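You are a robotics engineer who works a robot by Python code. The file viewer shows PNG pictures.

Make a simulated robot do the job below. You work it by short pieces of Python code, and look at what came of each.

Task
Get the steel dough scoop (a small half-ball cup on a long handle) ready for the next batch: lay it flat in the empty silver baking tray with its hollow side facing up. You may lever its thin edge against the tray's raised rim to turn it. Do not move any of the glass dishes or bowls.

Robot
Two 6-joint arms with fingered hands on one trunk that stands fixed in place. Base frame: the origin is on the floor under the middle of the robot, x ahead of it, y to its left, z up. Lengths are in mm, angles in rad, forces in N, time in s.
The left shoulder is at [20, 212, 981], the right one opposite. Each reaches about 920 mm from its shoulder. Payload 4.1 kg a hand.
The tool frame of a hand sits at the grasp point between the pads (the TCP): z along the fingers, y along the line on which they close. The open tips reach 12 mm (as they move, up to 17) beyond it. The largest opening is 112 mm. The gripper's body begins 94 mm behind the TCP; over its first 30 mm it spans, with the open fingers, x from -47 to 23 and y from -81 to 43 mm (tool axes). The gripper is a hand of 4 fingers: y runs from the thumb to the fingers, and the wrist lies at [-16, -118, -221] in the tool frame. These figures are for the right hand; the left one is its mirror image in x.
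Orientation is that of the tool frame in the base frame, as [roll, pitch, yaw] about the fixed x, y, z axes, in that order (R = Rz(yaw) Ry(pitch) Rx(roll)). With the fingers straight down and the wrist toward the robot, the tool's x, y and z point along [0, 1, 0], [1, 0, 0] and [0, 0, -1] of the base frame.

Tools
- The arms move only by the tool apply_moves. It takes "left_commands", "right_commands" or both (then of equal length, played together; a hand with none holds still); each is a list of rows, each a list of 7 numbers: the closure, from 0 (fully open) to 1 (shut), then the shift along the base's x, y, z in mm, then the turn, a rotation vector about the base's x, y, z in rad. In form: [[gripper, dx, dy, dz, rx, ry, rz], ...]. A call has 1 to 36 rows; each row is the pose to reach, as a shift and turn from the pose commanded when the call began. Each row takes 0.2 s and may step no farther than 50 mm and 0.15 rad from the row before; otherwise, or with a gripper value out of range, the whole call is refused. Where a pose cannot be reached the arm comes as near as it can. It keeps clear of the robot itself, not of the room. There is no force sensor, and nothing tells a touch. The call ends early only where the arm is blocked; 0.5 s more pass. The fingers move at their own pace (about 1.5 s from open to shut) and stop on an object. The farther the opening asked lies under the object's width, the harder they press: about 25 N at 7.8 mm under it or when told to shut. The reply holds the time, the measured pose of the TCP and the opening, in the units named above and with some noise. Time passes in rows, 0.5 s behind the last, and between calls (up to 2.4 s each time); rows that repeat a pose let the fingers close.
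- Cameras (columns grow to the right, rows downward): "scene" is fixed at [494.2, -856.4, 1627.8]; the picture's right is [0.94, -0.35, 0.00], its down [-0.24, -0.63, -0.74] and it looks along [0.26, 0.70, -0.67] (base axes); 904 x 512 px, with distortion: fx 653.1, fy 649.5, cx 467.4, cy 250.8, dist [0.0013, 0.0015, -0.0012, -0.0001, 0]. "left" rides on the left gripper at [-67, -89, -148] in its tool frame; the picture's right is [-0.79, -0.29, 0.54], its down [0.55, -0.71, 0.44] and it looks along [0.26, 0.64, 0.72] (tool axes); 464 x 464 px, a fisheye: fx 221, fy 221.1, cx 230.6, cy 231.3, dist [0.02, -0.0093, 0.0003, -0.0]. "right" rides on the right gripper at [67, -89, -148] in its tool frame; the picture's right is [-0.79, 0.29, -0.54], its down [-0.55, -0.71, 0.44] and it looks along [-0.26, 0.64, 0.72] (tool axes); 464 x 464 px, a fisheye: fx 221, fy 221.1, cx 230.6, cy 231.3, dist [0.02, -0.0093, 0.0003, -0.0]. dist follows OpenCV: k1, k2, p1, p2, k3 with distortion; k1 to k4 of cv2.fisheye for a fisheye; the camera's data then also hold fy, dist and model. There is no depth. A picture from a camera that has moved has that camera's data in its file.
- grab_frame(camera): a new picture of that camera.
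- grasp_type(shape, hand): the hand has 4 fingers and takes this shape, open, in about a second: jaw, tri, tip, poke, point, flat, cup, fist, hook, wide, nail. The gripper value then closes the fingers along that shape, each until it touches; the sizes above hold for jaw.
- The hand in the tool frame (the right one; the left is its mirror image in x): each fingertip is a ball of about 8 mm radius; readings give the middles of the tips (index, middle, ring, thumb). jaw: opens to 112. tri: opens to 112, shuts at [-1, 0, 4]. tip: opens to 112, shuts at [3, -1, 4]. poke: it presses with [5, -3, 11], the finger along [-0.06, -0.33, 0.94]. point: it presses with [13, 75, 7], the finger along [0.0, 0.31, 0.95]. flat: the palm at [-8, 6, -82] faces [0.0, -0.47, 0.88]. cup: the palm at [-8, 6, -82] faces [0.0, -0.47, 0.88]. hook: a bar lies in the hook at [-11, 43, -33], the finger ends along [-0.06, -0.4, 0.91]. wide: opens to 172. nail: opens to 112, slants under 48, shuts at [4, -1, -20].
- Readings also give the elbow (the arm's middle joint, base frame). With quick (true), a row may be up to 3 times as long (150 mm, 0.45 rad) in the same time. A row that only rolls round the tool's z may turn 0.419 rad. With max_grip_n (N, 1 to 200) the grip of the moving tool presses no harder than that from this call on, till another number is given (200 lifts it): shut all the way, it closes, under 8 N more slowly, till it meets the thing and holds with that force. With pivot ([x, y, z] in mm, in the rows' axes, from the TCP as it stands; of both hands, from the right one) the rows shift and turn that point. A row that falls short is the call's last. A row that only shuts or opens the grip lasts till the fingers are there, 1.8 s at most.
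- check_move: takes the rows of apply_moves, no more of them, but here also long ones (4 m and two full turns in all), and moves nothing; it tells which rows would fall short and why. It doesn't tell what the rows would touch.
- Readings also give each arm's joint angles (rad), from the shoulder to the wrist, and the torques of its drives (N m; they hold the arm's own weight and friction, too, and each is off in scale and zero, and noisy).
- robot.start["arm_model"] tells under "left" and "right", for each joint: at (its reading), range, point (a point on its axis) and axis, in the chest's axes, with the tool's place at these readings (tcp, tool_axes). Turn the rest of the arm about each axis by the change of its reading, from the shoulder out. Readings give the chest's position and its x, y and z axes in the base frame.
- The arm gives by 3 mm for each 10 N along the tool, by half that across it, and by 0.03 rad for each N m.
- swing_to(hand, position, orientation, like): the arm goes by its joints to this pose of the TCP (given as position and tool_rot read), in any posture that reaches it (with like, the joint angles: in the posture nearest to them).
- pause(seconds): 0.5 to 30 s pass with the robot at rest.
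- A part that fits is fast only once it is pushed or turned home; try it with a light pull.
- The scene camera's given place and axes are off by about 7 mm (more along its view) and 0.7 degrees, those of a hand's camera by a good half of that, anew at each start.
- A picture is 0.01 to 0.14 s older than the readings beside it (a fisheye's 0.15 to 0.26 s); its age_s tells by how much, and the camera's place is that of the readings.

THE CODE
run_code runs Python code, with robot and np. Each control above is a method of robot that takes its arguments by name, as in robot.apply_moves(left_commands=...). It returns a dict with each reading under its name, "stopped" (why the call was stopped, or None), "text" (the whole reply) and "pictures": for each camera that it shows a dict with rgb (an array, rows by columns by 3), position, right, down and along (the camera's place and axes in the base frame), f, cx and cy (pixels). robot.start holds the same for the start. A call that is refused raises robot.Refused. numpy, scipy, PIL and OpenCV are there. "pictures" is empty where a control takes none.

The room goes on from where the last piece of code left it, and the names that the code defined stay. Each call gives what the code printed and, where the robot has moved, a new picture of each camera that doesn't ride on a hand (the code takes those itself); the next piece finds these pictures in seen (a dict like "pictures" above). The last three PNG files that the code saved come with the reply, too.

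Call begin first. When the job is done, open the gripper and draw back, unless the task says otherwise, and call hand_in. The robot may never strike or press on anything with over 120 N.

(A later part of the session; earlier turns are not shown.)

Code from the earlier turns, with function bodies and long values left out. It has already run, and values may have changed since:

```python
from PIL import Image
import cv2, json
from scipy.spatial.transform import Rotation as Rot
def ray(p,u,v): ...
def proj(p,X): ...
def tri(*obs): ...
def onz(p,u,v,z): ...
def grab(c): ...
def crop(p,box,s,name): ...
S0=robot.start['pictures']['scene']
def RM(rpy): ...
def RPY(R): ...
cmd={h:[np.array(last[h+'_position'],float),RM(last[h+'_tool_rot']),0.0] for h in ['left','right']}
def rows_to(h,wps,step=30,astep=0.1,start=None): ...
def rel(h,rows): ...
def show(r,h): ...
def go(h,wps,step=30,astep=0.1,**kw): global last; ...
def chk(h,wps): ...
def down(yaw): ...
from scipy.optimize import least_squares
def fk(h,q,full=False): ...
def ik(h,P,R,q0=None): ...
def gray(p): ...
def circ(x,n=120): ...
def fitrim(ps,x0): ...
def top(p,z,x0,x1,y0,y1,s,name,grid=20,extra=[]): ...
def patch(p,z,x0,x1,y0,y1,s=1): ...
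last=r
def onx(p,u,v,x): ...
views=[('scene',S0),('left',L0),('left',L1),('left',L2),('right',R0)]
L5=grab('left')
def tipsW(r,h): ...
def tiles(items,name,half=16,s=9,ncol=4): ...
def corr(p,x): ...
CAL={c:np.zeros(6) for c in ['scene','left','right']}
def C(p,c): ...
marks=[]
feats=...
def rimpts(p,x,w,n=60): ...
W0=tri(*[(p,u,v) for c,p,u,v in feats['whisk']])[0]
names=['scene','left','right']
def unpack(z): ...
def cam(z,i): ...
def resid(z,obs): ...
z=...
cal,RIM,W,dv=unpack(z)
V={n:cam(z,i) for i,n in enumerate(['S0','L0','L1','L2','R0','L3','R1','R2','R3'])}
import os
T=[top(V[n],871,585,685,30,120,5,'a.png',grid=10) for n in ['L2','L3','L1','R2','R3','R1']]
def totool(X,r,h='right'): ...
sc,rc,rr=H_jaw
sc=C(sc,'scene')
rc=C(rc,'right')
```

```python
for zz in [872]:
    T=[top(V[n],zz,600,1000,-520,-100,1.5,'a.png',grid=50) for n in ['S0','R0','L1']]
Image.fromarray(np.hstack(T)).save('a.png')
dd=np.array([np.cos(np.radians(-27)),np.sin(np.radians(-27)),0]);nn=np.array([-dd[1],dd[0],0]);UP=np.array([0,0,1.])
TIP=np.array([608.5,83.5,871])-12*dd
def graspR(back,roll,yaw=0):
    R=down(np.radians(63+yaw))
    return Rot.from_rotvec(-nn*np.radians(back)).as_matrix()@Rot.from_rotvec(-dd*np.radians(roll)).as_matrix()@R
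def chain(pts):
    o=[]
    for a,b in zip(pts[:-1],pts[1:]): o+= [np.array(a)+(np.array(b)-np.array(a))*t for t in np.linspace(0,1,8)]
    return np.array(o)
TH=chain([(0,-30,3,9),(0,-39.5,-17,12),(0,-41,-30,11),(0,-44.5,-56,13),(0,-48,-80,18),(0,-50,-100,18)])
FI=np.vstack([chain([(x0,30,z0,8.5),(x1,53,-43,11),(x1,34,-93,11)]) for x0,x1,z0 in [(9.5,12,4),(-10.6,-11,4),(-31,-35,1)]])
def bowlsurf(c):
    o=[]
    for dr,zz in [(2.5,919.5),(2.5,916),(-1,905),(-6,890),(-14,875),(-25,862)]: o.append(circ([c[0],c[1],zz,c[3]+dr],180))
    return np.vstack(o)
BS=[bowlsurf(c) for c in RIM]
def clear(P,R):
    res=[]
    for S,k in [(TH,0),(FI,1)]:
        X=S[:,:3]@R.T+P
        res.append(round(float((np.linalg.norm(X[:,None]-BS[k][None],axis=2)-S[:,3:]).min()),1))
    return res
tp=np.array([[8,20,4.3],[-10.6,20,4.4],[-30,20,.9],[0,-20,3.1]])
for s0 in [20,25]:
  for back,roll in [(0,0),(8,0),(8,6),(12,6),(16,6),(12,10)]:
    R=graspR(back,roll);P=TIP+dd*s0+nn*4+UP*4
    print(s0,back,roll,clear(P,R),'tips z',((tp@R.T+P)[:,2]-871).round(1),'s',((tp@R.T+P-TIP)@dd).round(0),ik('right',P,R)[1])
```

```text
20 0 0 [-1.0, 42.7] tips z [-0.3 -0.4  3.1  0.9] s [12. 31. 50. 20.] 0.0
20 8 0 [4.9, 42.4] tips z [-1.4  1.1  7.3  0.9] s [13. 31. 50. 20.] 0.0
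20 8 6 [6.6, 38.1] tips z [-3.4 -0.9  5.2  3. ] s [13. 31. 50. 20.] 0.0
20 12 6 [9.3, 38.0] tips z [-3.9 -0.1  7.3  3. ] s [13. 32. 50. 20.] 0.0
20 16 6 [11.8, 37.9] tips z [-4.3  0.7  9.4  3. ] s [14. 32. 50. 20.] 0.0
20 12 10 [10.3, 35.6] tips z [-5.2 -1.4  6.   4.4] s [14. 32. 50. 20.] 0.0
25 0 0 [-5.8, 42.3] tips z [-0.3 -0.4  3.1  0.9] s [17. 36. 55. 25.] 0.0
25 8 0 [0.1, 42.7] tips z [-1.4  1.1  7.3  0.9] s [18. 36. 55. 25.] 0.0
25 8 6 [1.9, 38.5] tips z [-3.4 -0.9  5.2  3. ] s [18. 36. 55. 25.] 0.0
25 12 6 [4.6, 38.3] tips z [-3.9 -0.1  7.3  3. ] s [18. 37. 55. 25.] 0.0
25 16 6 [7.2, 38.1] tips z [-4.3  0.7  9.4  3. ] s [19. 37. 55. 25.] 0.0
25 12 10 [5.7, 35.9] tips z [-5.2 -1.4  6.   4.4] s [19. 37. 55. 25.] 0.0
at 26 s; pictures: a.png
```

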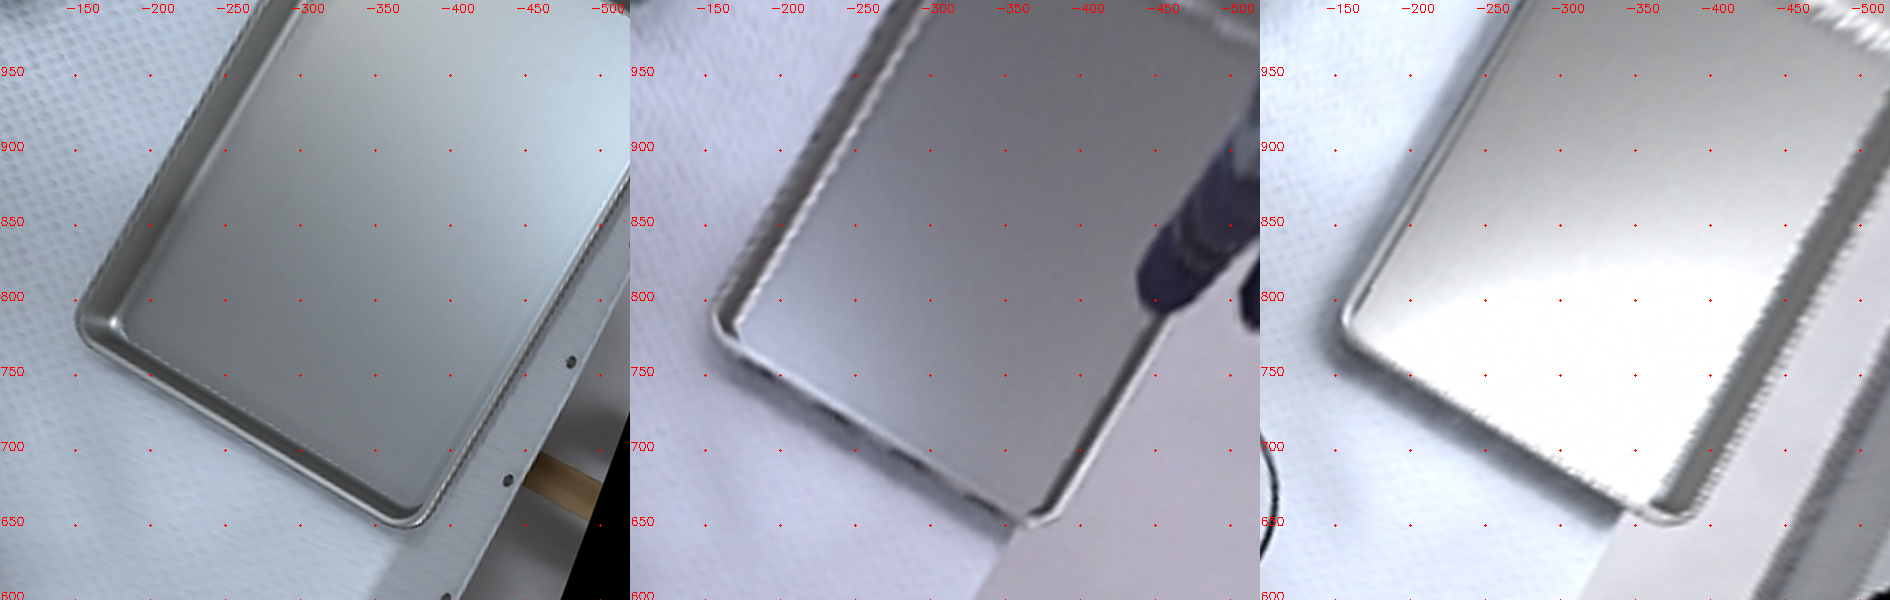

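```python
TM=np.array([707,-267,0.]);tu=np.array([.867,-.498,0]);tv=np.array([.498,.867,0])
RG=graspR(11,5)
def Rz(a): return Rot.from_rotvec([0,0,np.radians(a)]).as_matrix()
for u,v in [(55,0),(60,40),(70,60),(75,0),(90,30)]:
    for a in [0,-20,-40,-60]:
        P=TM+tu*u+tv*v+UP*877
        print(u,v,a,P.round(0),ik('right',P,Rz(a)@RG),ik('right',P+UP*50,Rz(a)@RG)[1])
```

```text
55 0 0 [ 755. -294.  877.] (array([ 0.058,  1.225,  0.   ,  0.202,  0.106,  1.24 , -1.299]), 22.3) 28.9
55 0 -20 [ 755. -294.  877.] (array([ 0.023,  1.228,  0.   ,  0.238, -0.053,  1.134, -0.915]), 5.0) 11.8
55 0 -40 [ 755. -294.  877.] (array([-0.02 ,  1.082,  0.   ,  0.66 , -0.334,  0.83 , -0.388]), 0.0) 0.8
55 0 -60 [ 755. -294.  877.] (array([-0.057,  1.061,  0.   ,  0.811, -0.675,  0.783,  0.214]), 0.0) 0.0
60 40 0 [ 779. -262.  877.] (array([ 0.009,  1.25 ,  0.   ,  0.207,  0.084,  1.165, -1.256]), 32.8) 39.2
60 40 -20 [ 779. -262.  877.] (array([-0.026,  1.254,  0.   ,  0.246, -0.087,  1.06 , -0.86 ]), 16.2) 22.9
60 40 -40 [ 779. -262.  877.] (array([-0.067,  1.262,  0.   ,  0.303, -0.326,  0.991, -0.401]), 5.9) 12.8
60 40 -60 [ 779. -262.  877.] (array([-0.106,  1.277,  0.   ,  0.359, -0.59 ,  0.989,  0.089]), 3.8) 10.8
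70 60 0 [ 798. -250.  877.] (array([-0.011,  1.265,  0.   ,  0.209,  0.072,  1.108, -1.24 ]), 42.9) 49.1
70 60 -20 [ 798. -250.  877.] (array([-0.044,  1.269,  0.   ,  0.251, -0.105,  1.002, -0.837]), 26.6) 33.1
70 60 -40 [ 798. -250.  877.] (array([-0.084,  1.277,  0.   ,  0.31 , -0.352,  0.934, -0.368]), 16.7) 23.4
70 60 -60 [ 798. -250.  877.] (array([-0.119,  1.292,  0.   ,  0.366, -0.621,  0.937,  0.129]), 15.0) 21.7
75 0 0 [ 772. -304.  877.] (array([ 0.066,  1.229,  0.   ,  0.202,  0.106,  1.191, -1.314]), 34.1) 40.5
75 0 -20 [ 772. -304.  877.] (array([ 0.033,  1.233,  0.   ,  0.238, -0.053,  1.084, -0.928]), 16.7) 23.3
75 0 -40 [ 772. -304.  877.] (array([-0.008,  1.24 ,  0.   ,  0.293, -0.283,  1.007, -0.479]), 5.2) 12.1
75 0 -60 [ 772. -304.  877.] (array([-0.048,  1.254,  0.   ,  0.35 , -0.548,  0.992,  0.009]), 1.7) 8.7
90 30 0 [ 800. -286.  877.] (array([ 0.035,  1.251,  0.   ,  0.205,  0.089,  1.109, -1.289]), 48.5) 54.6
90 30 -20 [ 800. -286.  877.] (array([ 0.003,  1.255,  0.   ,  0.245, -0.079,  1.   , -0.893]), 31.6) 37.9
90 30 -40 [ 800. -286.  877.] (array([-0.035,  1.263,  0.   ,  0.303, -0.322,  0.925, -0.43 ]), 20.7) 27.2
90 30 -60 [ 800. -286.  877.] (array([-0.071,  1.276,  0.   ,  0.362, -0.595,  0.917,  0.07 ]), 17.8) 24.5
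at 26 s; pictures: none, as the robot has not moved
```

```python
for back,roll in [(13,0),(13,-4),(13,-8),(13,-12)]:
    RG=graspR(back,roll);P=TIP+dd*20+nn*4+UP*3
    print('grasp',back,roll,clear(P,RG),((tp@RG.T+P)[:,2]-871).round(1))
    for u,v in [(60,20),(70,20),(80,20)]:
        o=[]
        for a in [-30,-40,-50]:
            P=TM+tu*u+tv*v+UP*877
            q,e=ik('right',P,Rz(a)@RG);q2,e2=ik('right',P+UP*45,Rz(a)@RG);o.append((a,float(q[3]),e,float(q2[3]),e2))
        print('  ',u,v,o)
```

```text
grasp 13 0 [8.4, 42.3] [-3.   1.1  8.9 -0. ]
   60 20 [(-30, 0.631, 0.0, 0.399, 0.0), (-40, 0.813, 0.0, 0.663, 0.0), (-50, 0.928, 0.0, 0.785, 0.0)]
   70 20 [(-30, 0.399, 0.0, 0.258, 4.8), (-40, 0.67, 0.0, 0.417, 0.0), (-50, 0.801, 0.0, 0.616, 0.0)]
   80 20 [(-30, 0.254, 4.9, 0.258, 10.6), (-40, 0.426, 0.0, 0.293, 5.0), (-50, 0.631, 0.0, 0.329, 1.9)]
grasp 13 -4 [7.4, 45.8] [-1.6  2.5 10.2 -1.4]
   60 20 [(-30, 0.76, 0.0, 0.64, 0.0), (-40, 0.954, 0.0, 0.846, 0.0), (-50, 1.105, 0.0, 0.986, 0.0)]
   70 20 [(-30, 0.627, 0.0, 0.443, 0.0), (-40, 0.844, 0.0, 0.718, 0.0), (-50, 1.001, 0.0, 0.873, 0.0)]
   80 20 [(-30, 0.418, 0.0, 0.24, 3.8), (-40, 0.712, 0.0, 0.54, 0.0), (-50, 0.882, 0.0, 0.734, 0.0)]
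grasp 13 -8 [6.4, 49.7] [-0.2  3.9 11.6 -2.7]
   60 20 [(-30, 0.949, 0.0, 0.758, 0.0), (-40, 1.056, 0.0, 0.969, 0.0), (-50, 1.27, 0.0, 1.149, 0.0)]
   70 20 [(-30, 0.736, 0.0, 0.632, 0.0), (-40, 0.959, 0.0, 0.867, 0.0), (-50, 1.173, 0.0, 1.051, 0.0)]
   80 20 [(-30, 0.605, 0.0, 0.447, 0.0), (-40, 0.853, 0.0, 0.748, 0.0), (-50, 1.065, 0.0, 0.941, 0.0)]
grasp 13 -12 [5.5, 53.8] [ 1.2  5.2 12.9 -4. ]
   60 20 [(-30, 0.89, 0.0, 0.832, 0.0), (-40, 1.123, 0.0, 1.057, 0.0), (-50, 1.388, 0.0, 1.311, 0.0)]
   70 20 [(-30, 0.801, 0.0, 0.731, 0.0), (-40, 1.034, 0.0, 0.966, 0.0), (-50, 1.334, 0.0, 1.214, 0.0)]
   80 20 [(-30, 0.696, 0.0, 0.606, 0.0), (-40, 0.941, 0.0, 0.867, 0.0), (-50, 1.25, 0.0, 1.109, 0.0)]
at 26 s; pictures: none, as the robot has not moved
```

```python
RG=graspR(12,1);PG=TIP+dd*20+nn*3+UP*4
print(PG,clear(PG,RG),((tp@RG.T+PG)[:,2]-871).round(1))
PA=PG-dd*28+nn*3+UP*65
print([clear(PA+(PG-PA)*t,RG) for t in np.linspace(0,1,6)])
print(ik('left',np.array([520,310,910]),down(-0.6)))
go('left',[([520,310,1000],None,0),([520,310,910],None,0)])
go('right',[(PA+UP*50,RG,None),(PA,None,None)],step=20,astep=0.07)
def look(X=None,half=70,s=6,model=True):
    out=[]
    ps={c:C(grab(c),c) for c in ['right','left','scene']}
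    X=cmd['right'][0] if X is None else X
    for c,p in ps.items():
        u,v=proj(p,X)[0];h=half if c=='right' else int(half*0.7);u0,v0=int(u)-h,int(v)-h;k=half*2*s/(2*h)
        a=np.array(Image.fromarray(p['rgb']).crop((u0,v0,u0+2*h,v0+2*h)).resize((half*2*s,)*2,Image.BICUBIC))
        out.append(a)
    Image.fromarray(out[0]).save('a.png');Image.fromarray(np.hstack(out[1:])).save('b.png')
    return ps
ps=look(PG,half=90,s=5)
```

```text
[616.99   82.541 875.   ] [7.7, 42.6] [-2.2  1.6  9.   1.3]
[[36.6, 69.5], [27.8, 62.7], [21.0, 56.1], [14.6, 49.4], [11.0, 44.5], [7.7, 42.6]]
(array([ 0.132,  0.384,  0.   ,  1.742,  0.225,  0.515, -0.994]), 0.0)
left [520.5, 311.2, 911.1] [3.138, -0.004, 0.97] w 111.7 q [0.136, 0.382, 0.0, 1.742, 0.232, 0.515, -1.005] stop None t 27.6
right [595.7, 98.2, 940.4] [-3.121, 0.205, 2.668] w 41.7 q [-0.607, 0.857, 0.0, 1.337, -0.239, 0.518, -0.45] stop None t 29.4
at 29 s; pictures: scene, a.png, b.png
```

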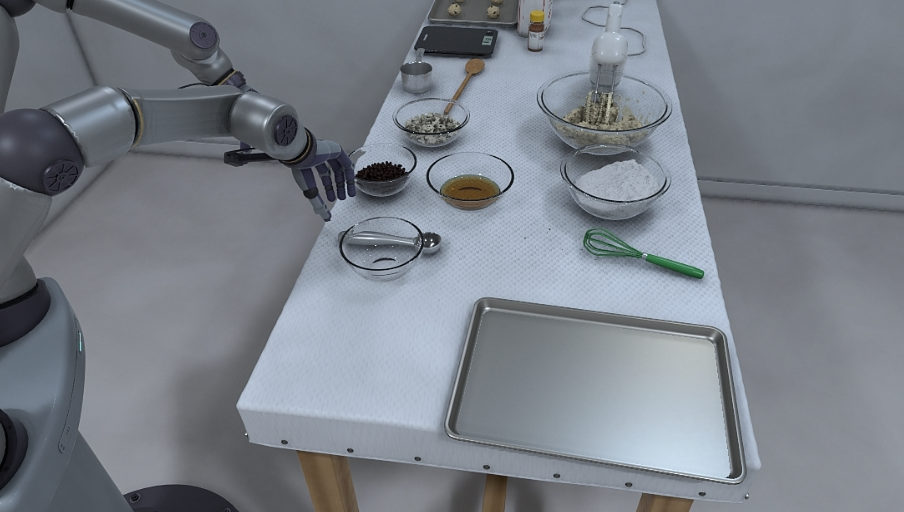

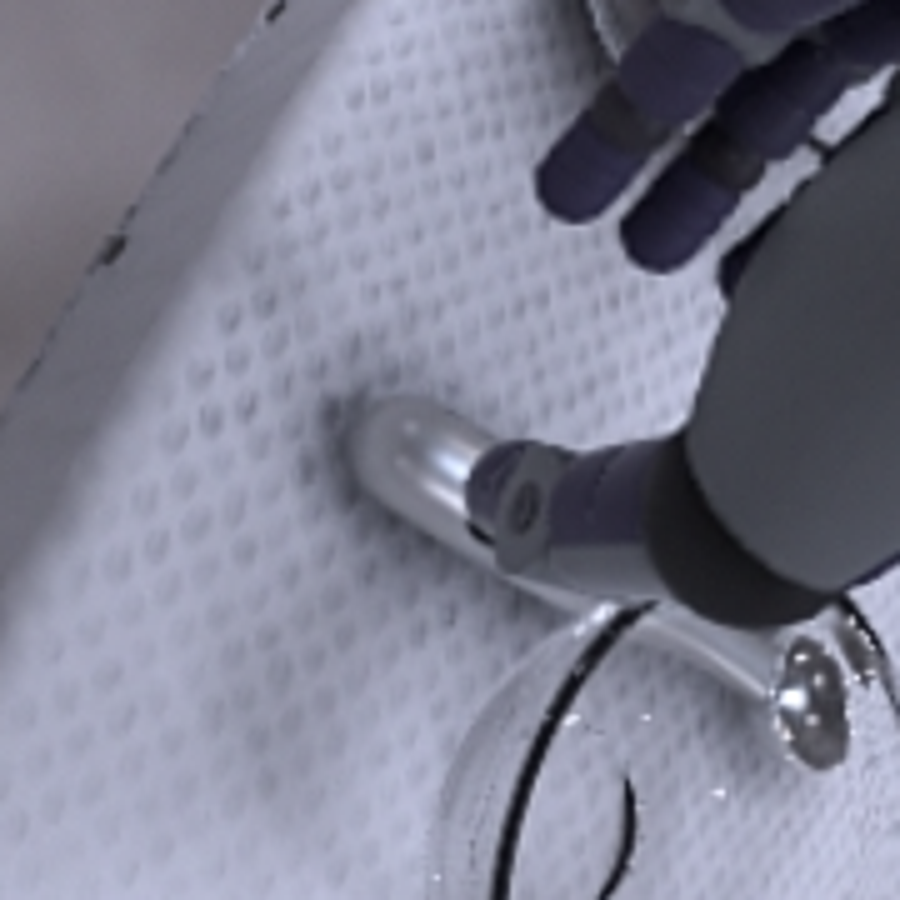

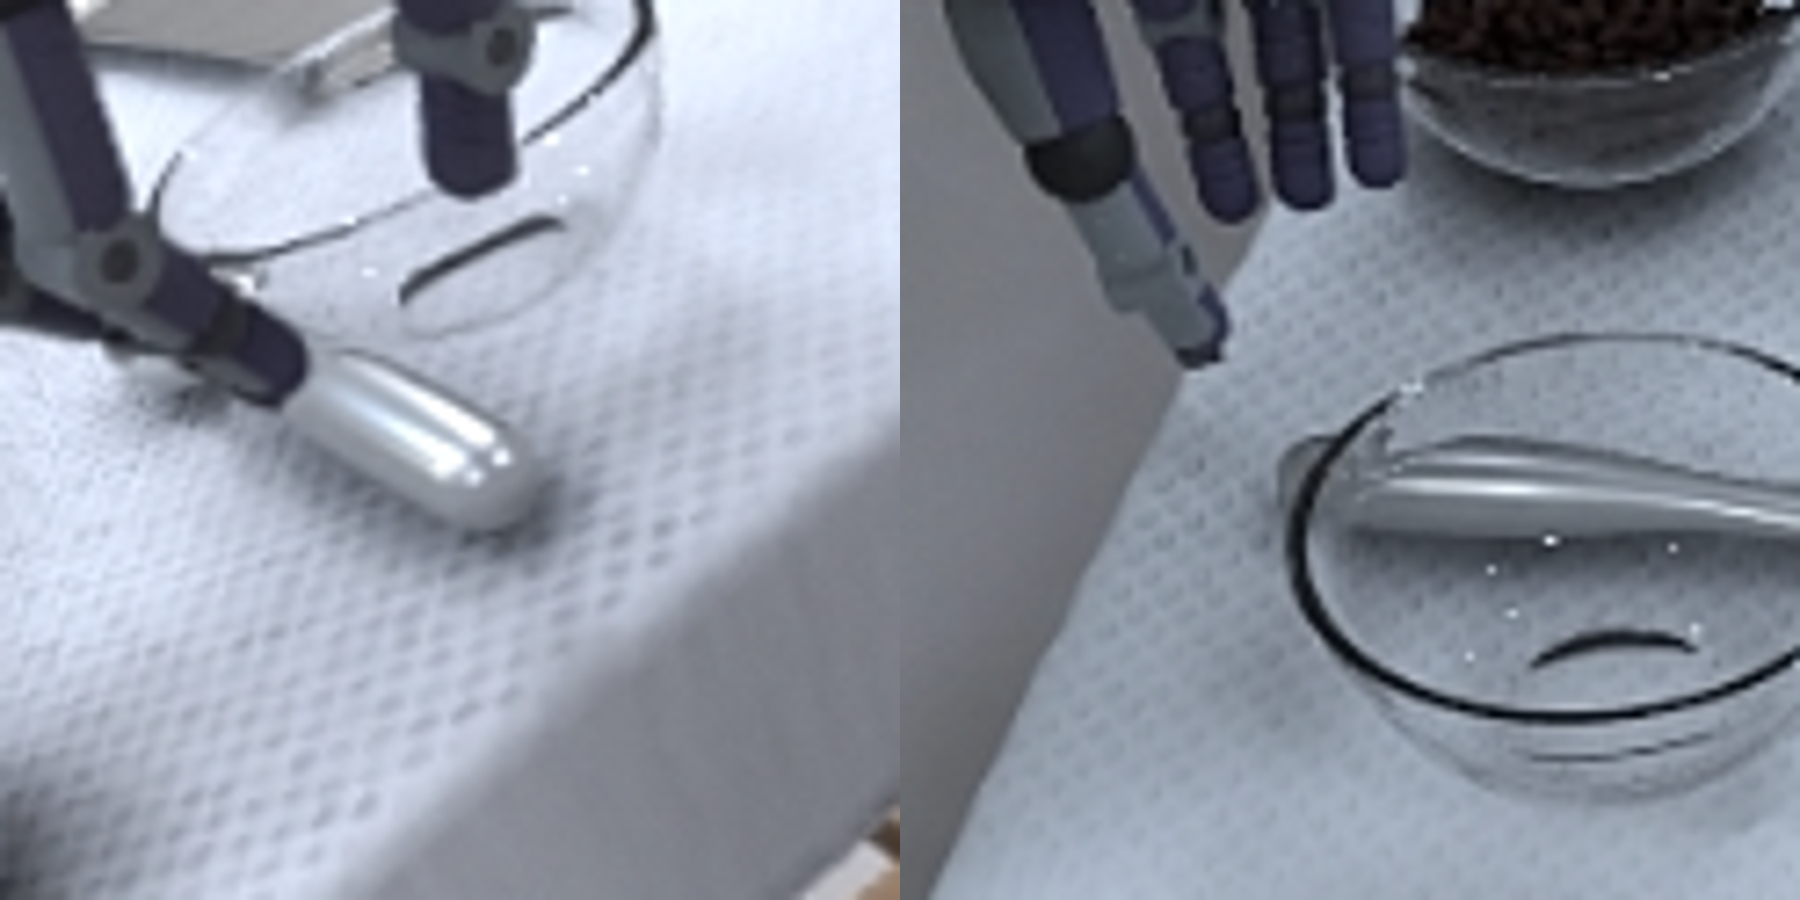

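```python
go('right',[(PG-dd*12+UP*17,None,None)],step=12)
def look(X=None,half=70,s=6,pts=None):
    out=[]
    ps={c:C(grab(c),c) for c in ['right','left','scene']}
    X=cmd['right'][0] if X is None else X
    for c,p in ps.items():
        u,v=proj(p,X)[0];h=half if c=='right' else int(half*0.7);u0,v0=int(u)-h,int(v)-h;k=half*2*s/(2*h)
        a=np.array(Image.fromarray(p['rgb']).crop((u0,v0,u0+2*h,v0+2*h)).resize((half*2*s,)*2,Image.BICUBIC))
        if pts is not None:
            for Y,rad in pts:
                uu,vv=proj(p,Y)[0];cc=(int((uu-u0+.5)*k),int((vv-v0+.5)*k))
                cv2.circle(a,cc,2,(255,0,0),-1)
                if rad: cv2.circle(a,cc,int(rad*p['f']/np.linalg.norm(Y-p['position'])*k),(255,0,0),1)
        out.append(a)
    Image.fromarray(out[0]).save('a.png');Image.fromarray(np.hstack(out[1:])).save('b.png')
    return ps
def fp(): return [(t,8) for t in tipsW(last,'right')]
ps=look(PG,half=90,s=5,pts=fp()+[(TIP+12*dd,12)]+[(x,0) for x in circ(RIM[0],40)])
tw=tipsW(last,'right');print(np.c_[(tw-TIP)@dd,(tw-TIP)@nn,tw[:,2]])
```

```text
right [607.2, 89.7, 891.3] [-3.121, 0.205, 2.668] w 41.7 q [-0.559, 0.915, 0.0, 1.375, -0.241, 0.417, -0.483] stop None t 30.8
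[[  0.2    32.236 883.569]
 [ 20.171  33.719 889.221]
 [ 38.511  35.172 897.803]
 [  9.051 -24.826 888.986]]
at 31 s; pictures: scene, a.png, b.png
```

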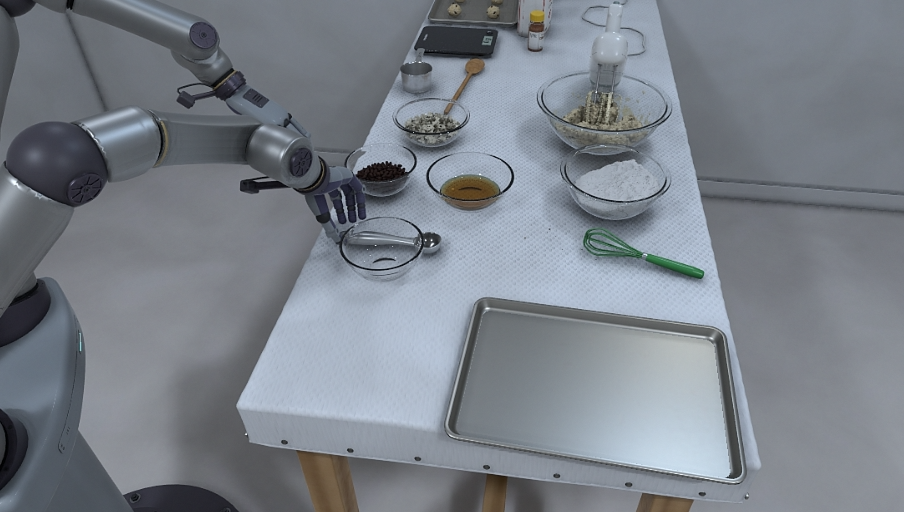

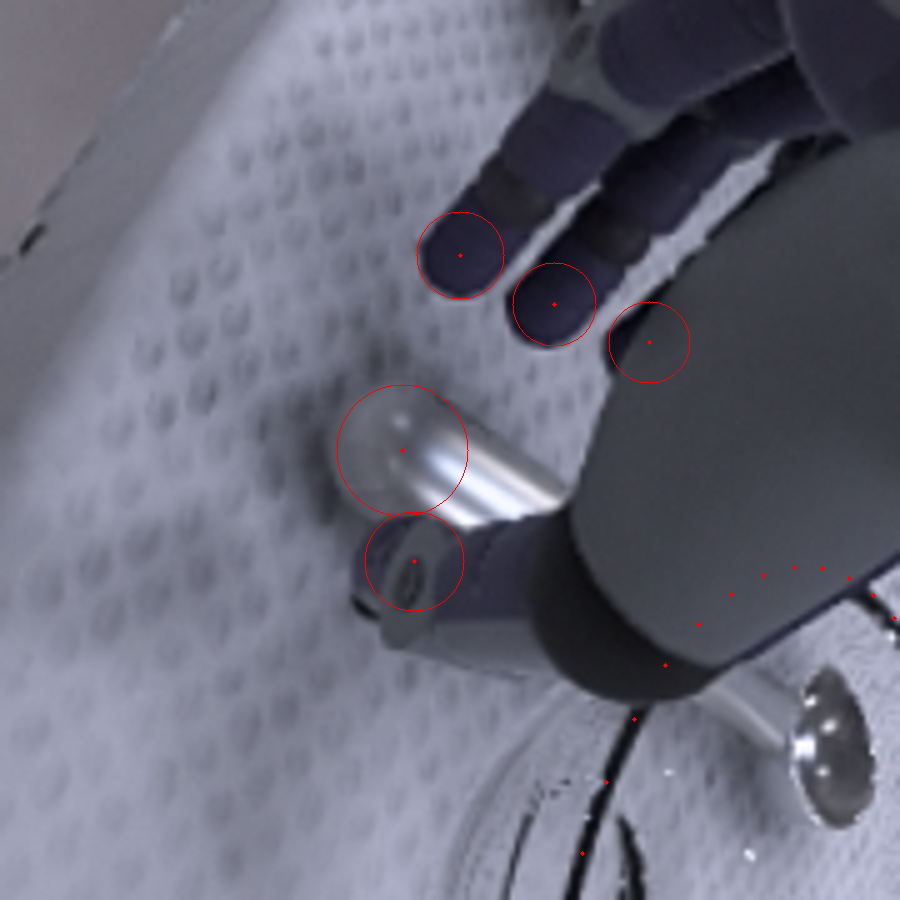

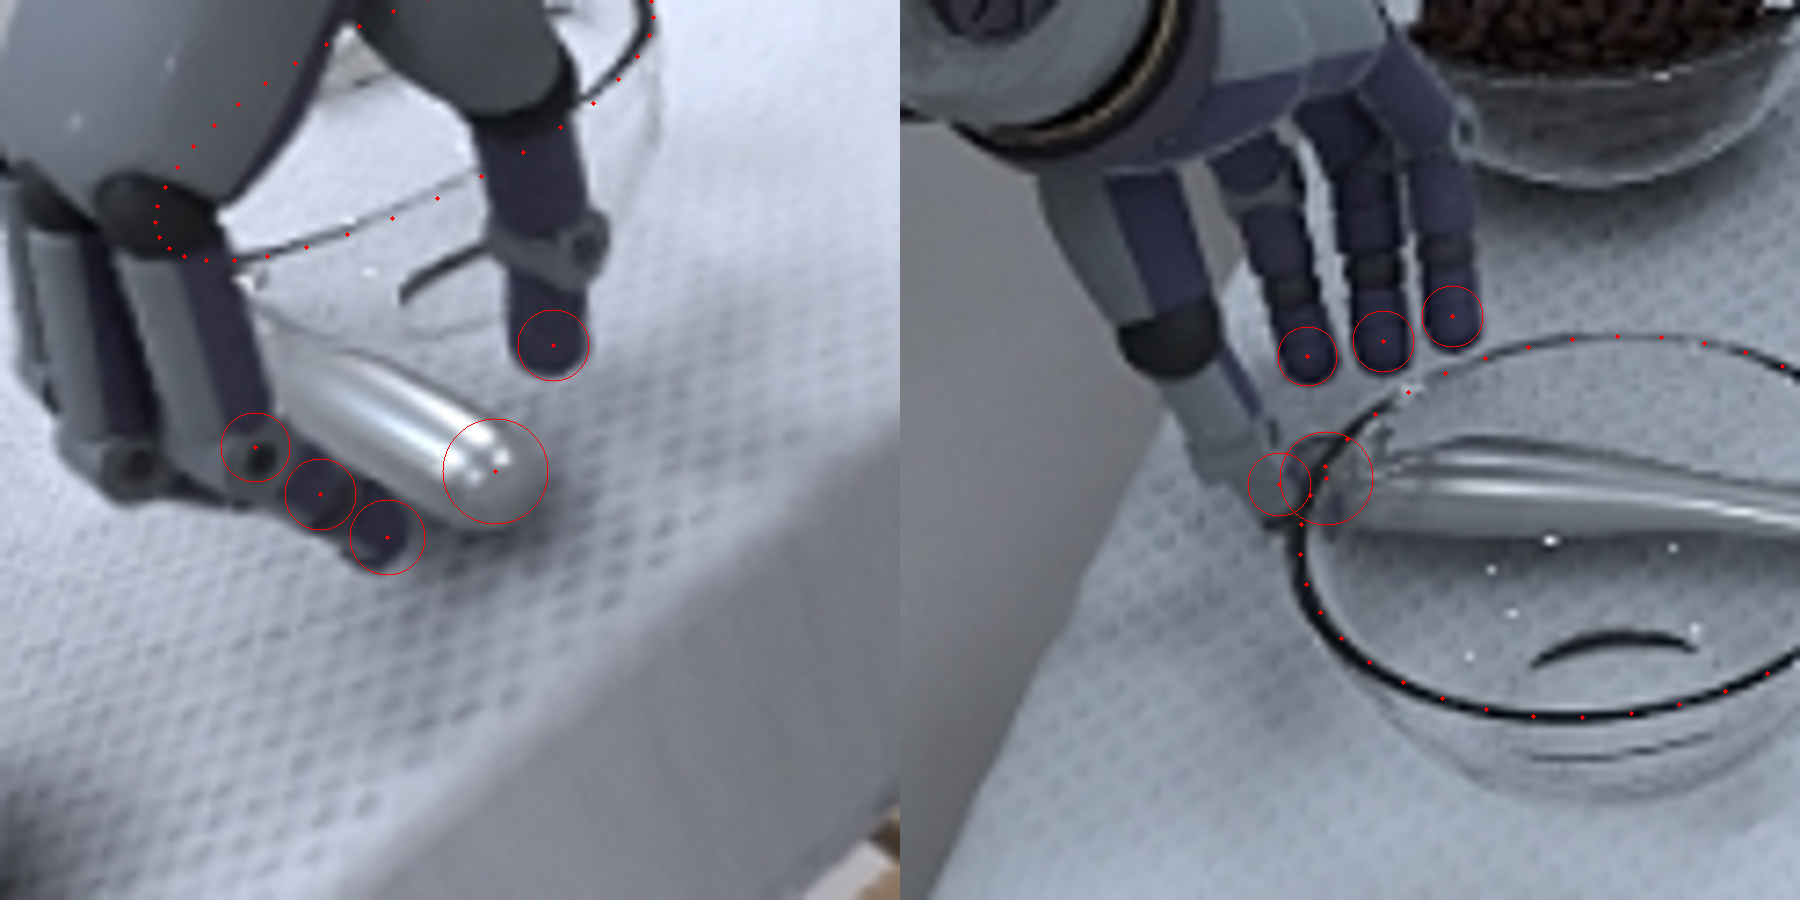

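```python
PG2=PG-nn*1.0+dd*1
go('right',[(PG2-dd*6+UP*6,None,None),(PG2,None,None)],step=6)
ps=look(PG,half=90,s=5,pts=fp()+[(TIP+12*dd,12)]+[(x,0) for x in circ(RIM[0],40)])
tw=tipsW(last,'right');print(np.c_[(tw-TIP)@dd,(tw-TIP)@nn,tw[:,2]],last['right_joint torques'])
```

```text
right [618.3, 81.5, 876.6] [-3.125, 0.206, 2.667] w 42.0 q [-0.529, 0.946, 0.0, 1.347, -0.206, 0.405, -0.541] stop None t 32.2
[[ 14.482  30.724 870.727]
 [ 33.791  31.458 874.645]
 [ 52.123  32.874 883.252]
 [ 22.661 -27.084 874.171]] [-4.85, -18.34, -0.1, -6.55, -0.68, -0.55, -0.03]
at 32 s; pictures: scene, a.png, b.png
```

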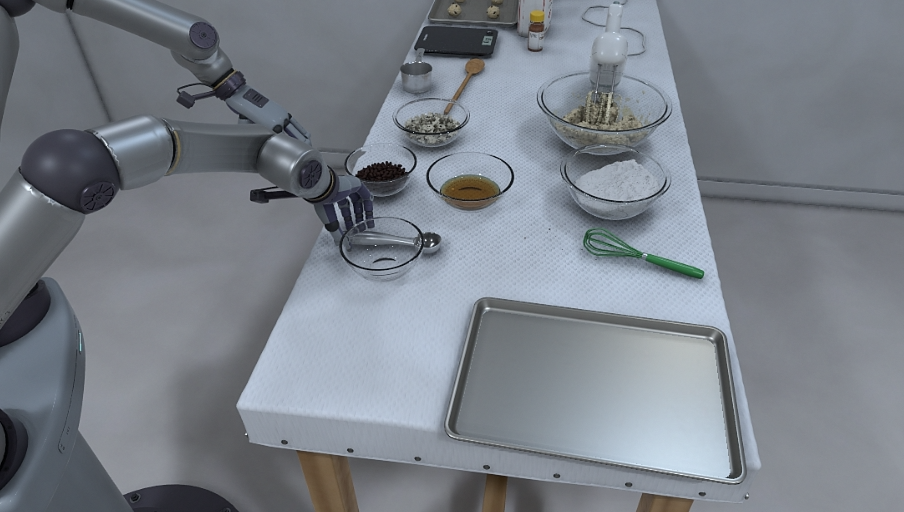

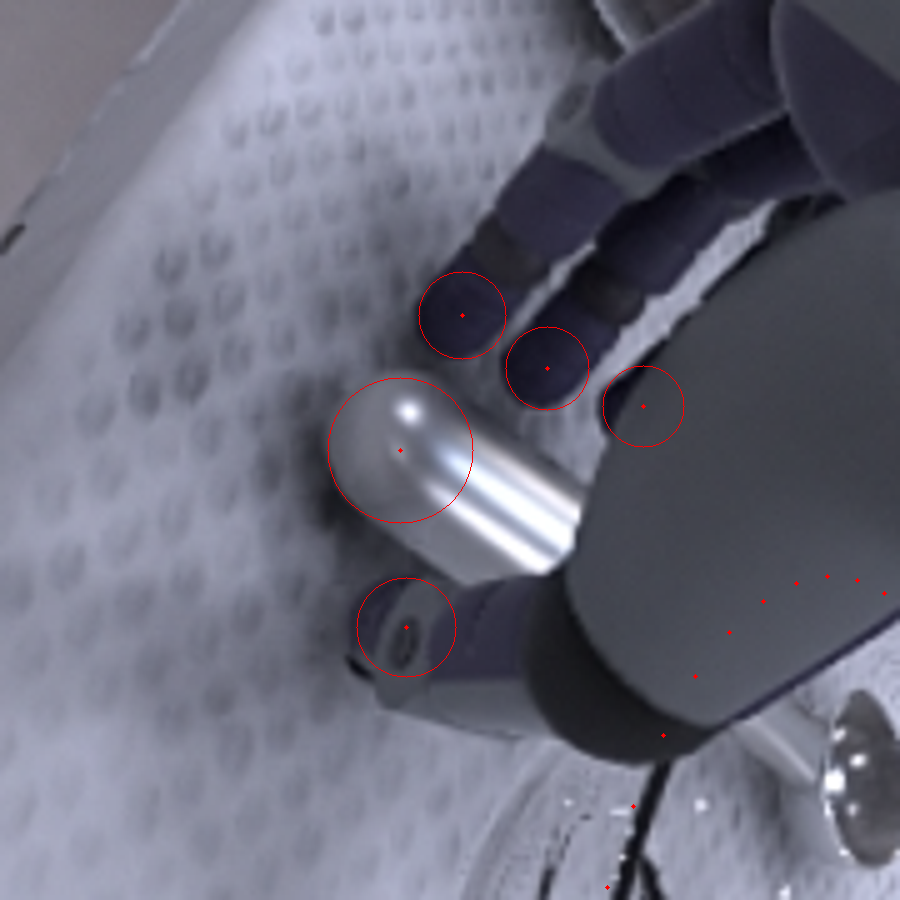

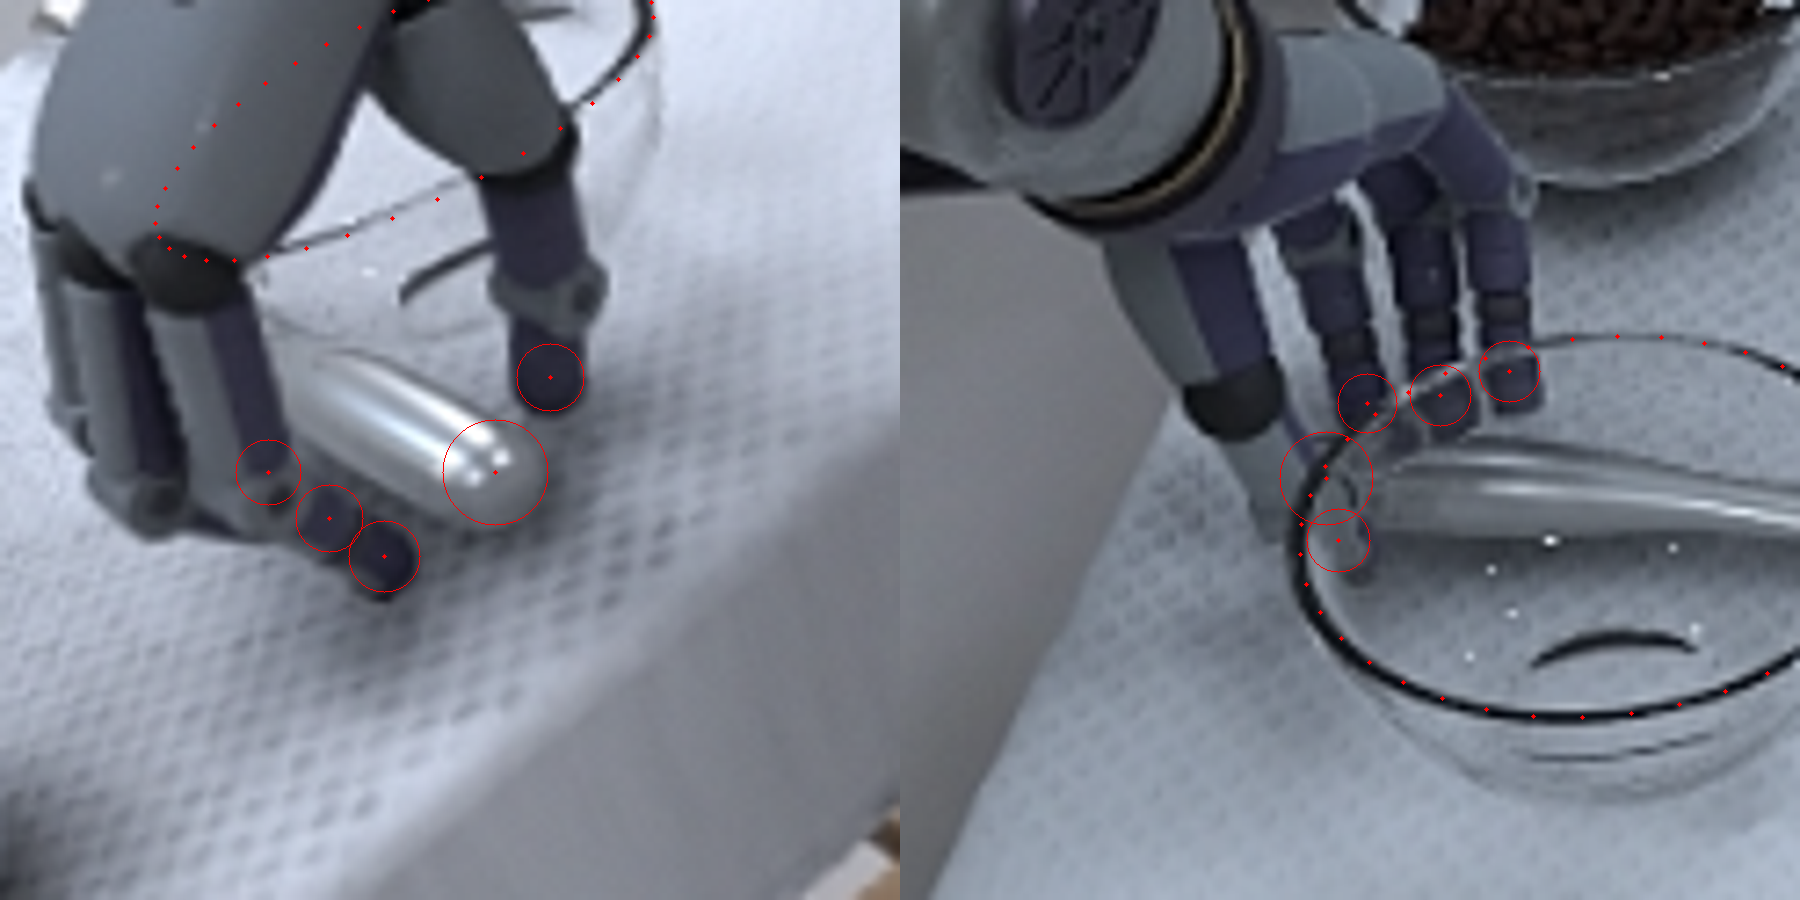

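```python
Sref=S0
go('right',[(PG2-UP*2.5,None,None)],step=6)
tw=tipsW(last,'right');print(np.c_[(tw-TIP)@dd,(tw-TIP)@nn,tw[:,2]],last['right_joint torques'])
go('right',[(None,None,0.70),(None,None,0.75),(None,None,0.79),(None,None,0.83),(None,None,0.83)],max_grip_n=7)
ps=look(PG,half=90,s=5,pts=fp()+[(TIP+12*dd,12)]+[(x,0) for x in circ(RIM[0],40)])
tw=tipsW(last,'right');print(np.c_[(tw-TIP)@dd,(tw-TIP)@nn,tw[:,2]],last['right_joint torques'])
```

```text
right [618.0, 82.4, 874.5] [-3.132, 0.206, 2.666] w 42.9 q [-0.527, 0.944, 0.0, 1.353, -0.202, 0.396, -0.545] stop None t 32.9
[[ 13.794  31.427 868.819]
 [ 33.103  32.141 872.743]
 [ 51.434  33.507 881.36 ]
 [ 21.998 -26.4   871.867]] [-4.73, -16.7, -0.06, -4.65, -0.55, -0.27, -0.09]
right [619.8, 82.3, 876.1] [-3.136, 0.206, 2.672] w 26.2 q [-0.527, 0.948, 0.0, 1.346, -0.187, 0.396, -0.567] stop None t 35.0
[[ 15.149  24.933 871.568]
 [ 34.905  25.463 875.285]
 [ 52.226  23.508 881.877]
 [ 22.184 -14.06  872.43 ]] [-4.02, -16.49, -0.13, -4.22, -0.6, 0.43, -0.1]
at 35 s; pictures: scene, a.png, b.png
```

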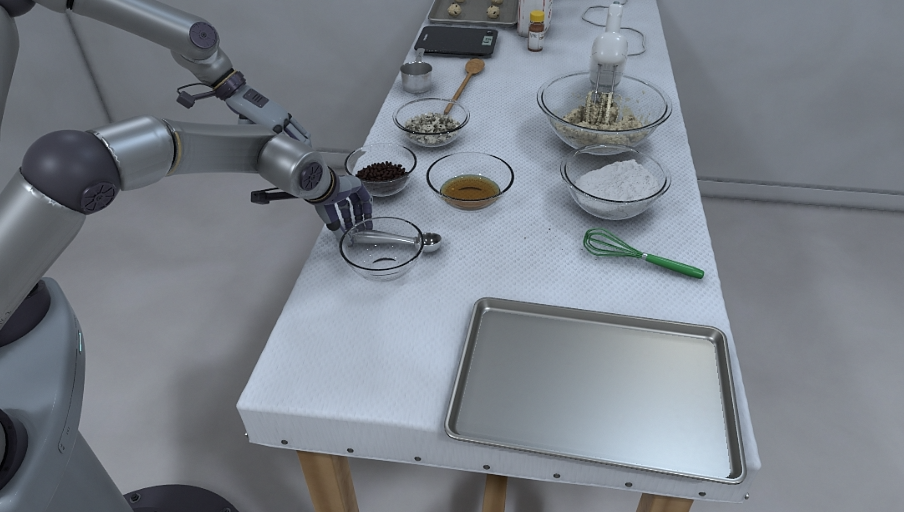

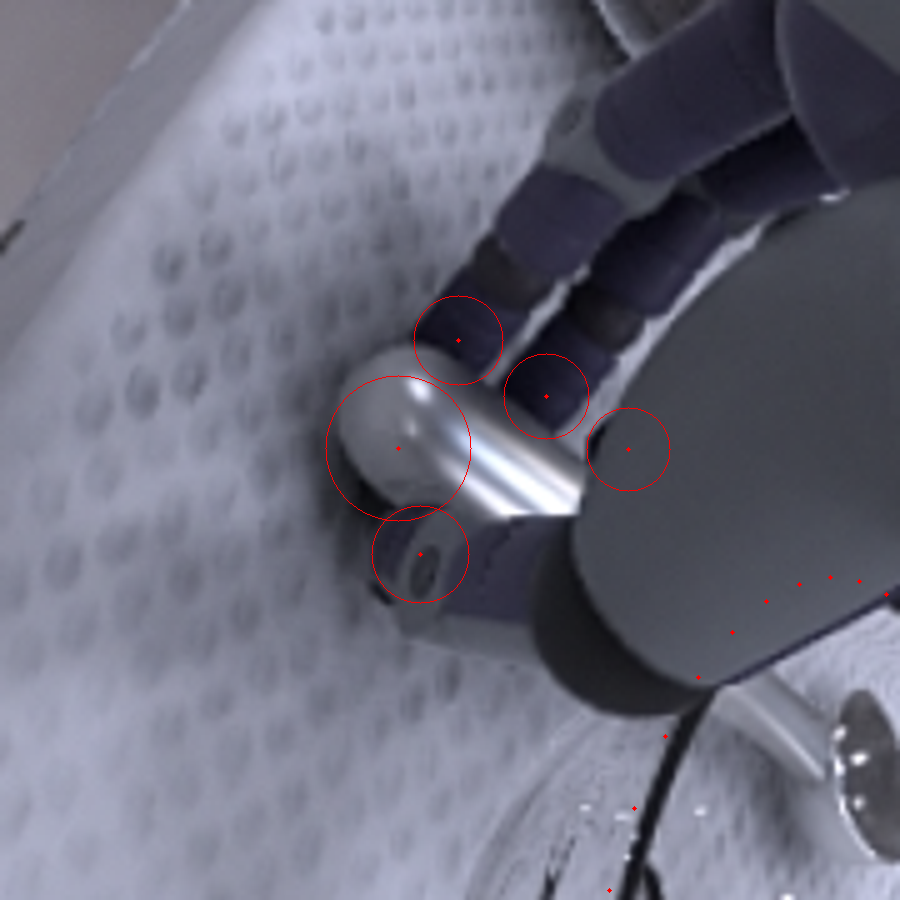

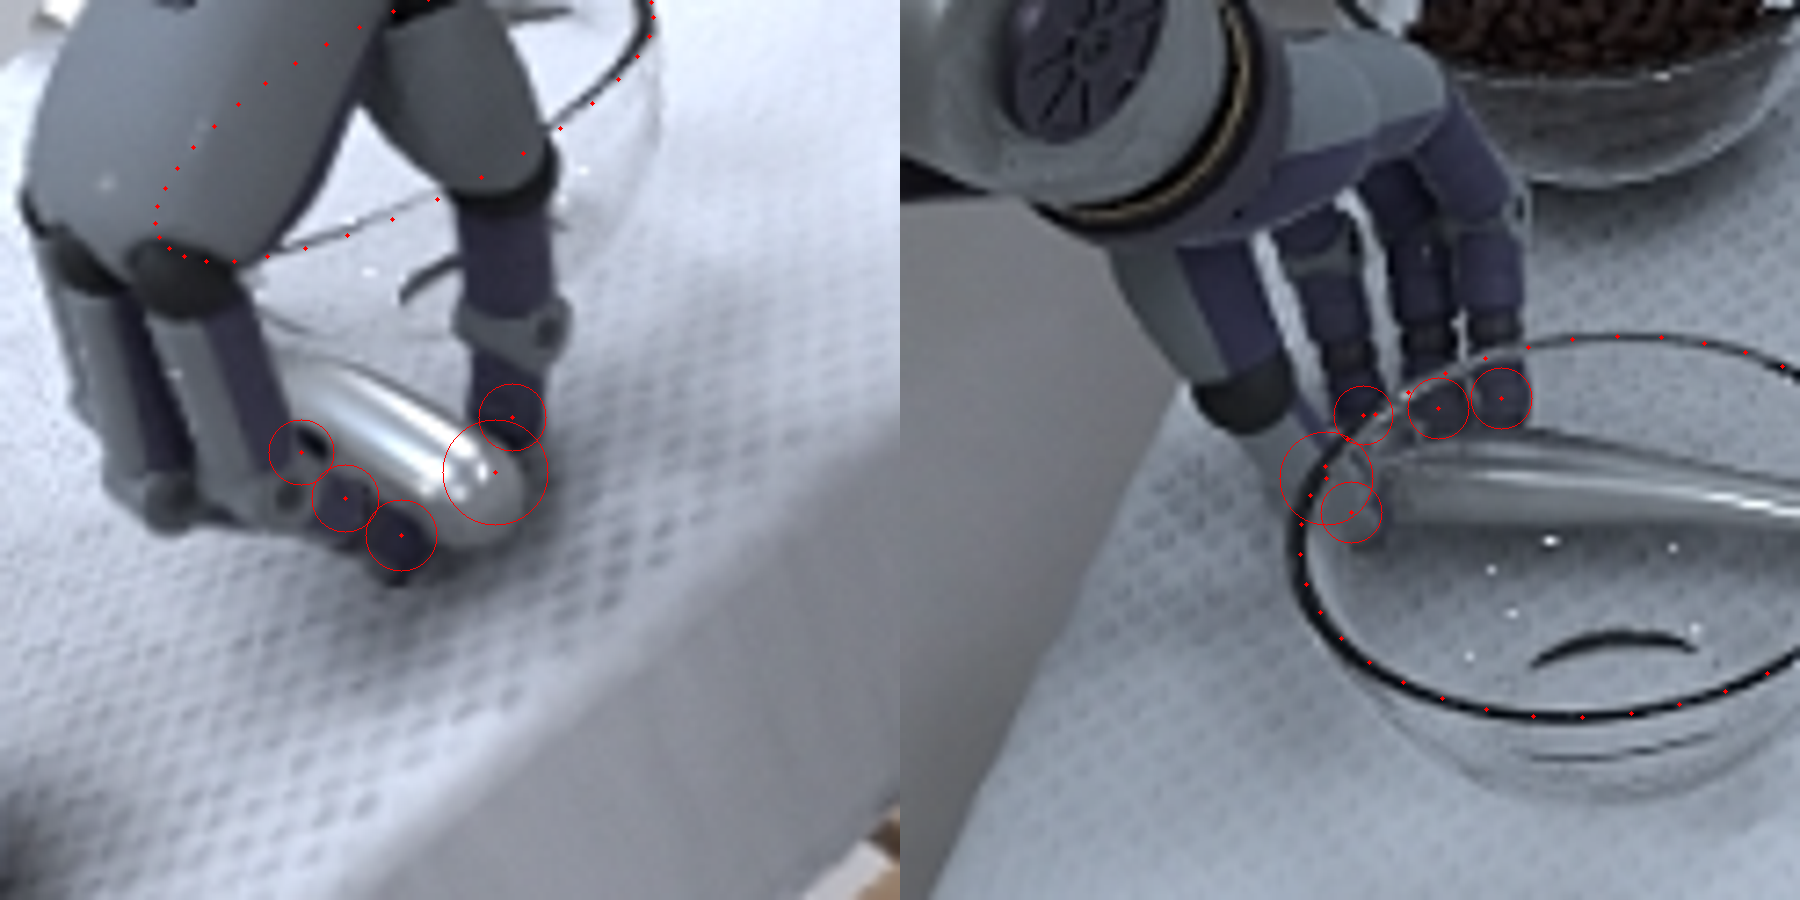

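```python
P=cmd['right'][0]+UP*5
go('right',[(P,None,0.83),(P,None,0.9)],max_grip_n=12)
go('right',[(P+nn*24,None,None)],step=5)
ps=look(PG+dd*60+nn*20,half=100,s=4,pts=fp()+[(x,0) for x in circ(RIM[0],40)])
tw=tipsW(last,'right');print(np.c_[(tw-TIP)@dd,(tw-TIP)@nn,tw[:,2]],last['right_joint torques'])
```

```text
right [618.1, 81.2, 875.7] [-3.123, 0.207, 2.675] w 24.9 q [-0.527, 0.944, 0.0, 1.346, -0.195, 0.41, -0.56] stop None t 35.7
right [629.0, 103.5, 875.9] [-3.123, 0.207, 2.675] w 23.5 q [-0.55, 1.007, 0.0, 1.227, -0.197, 0.468, -0.541] stop None t 37.1
[[ 14.301  47.514 869.794]
 [ 33.303  46.709 874.209]
 [ 50.232  44.468 882.201]
 [ 20.766   8.961 872.46 ]] [-7.37, -21.94, -0.09, -7.27, -0.69, -1.09, 0.08]
at 37 s; pictures: scene, a.png, b.png
```

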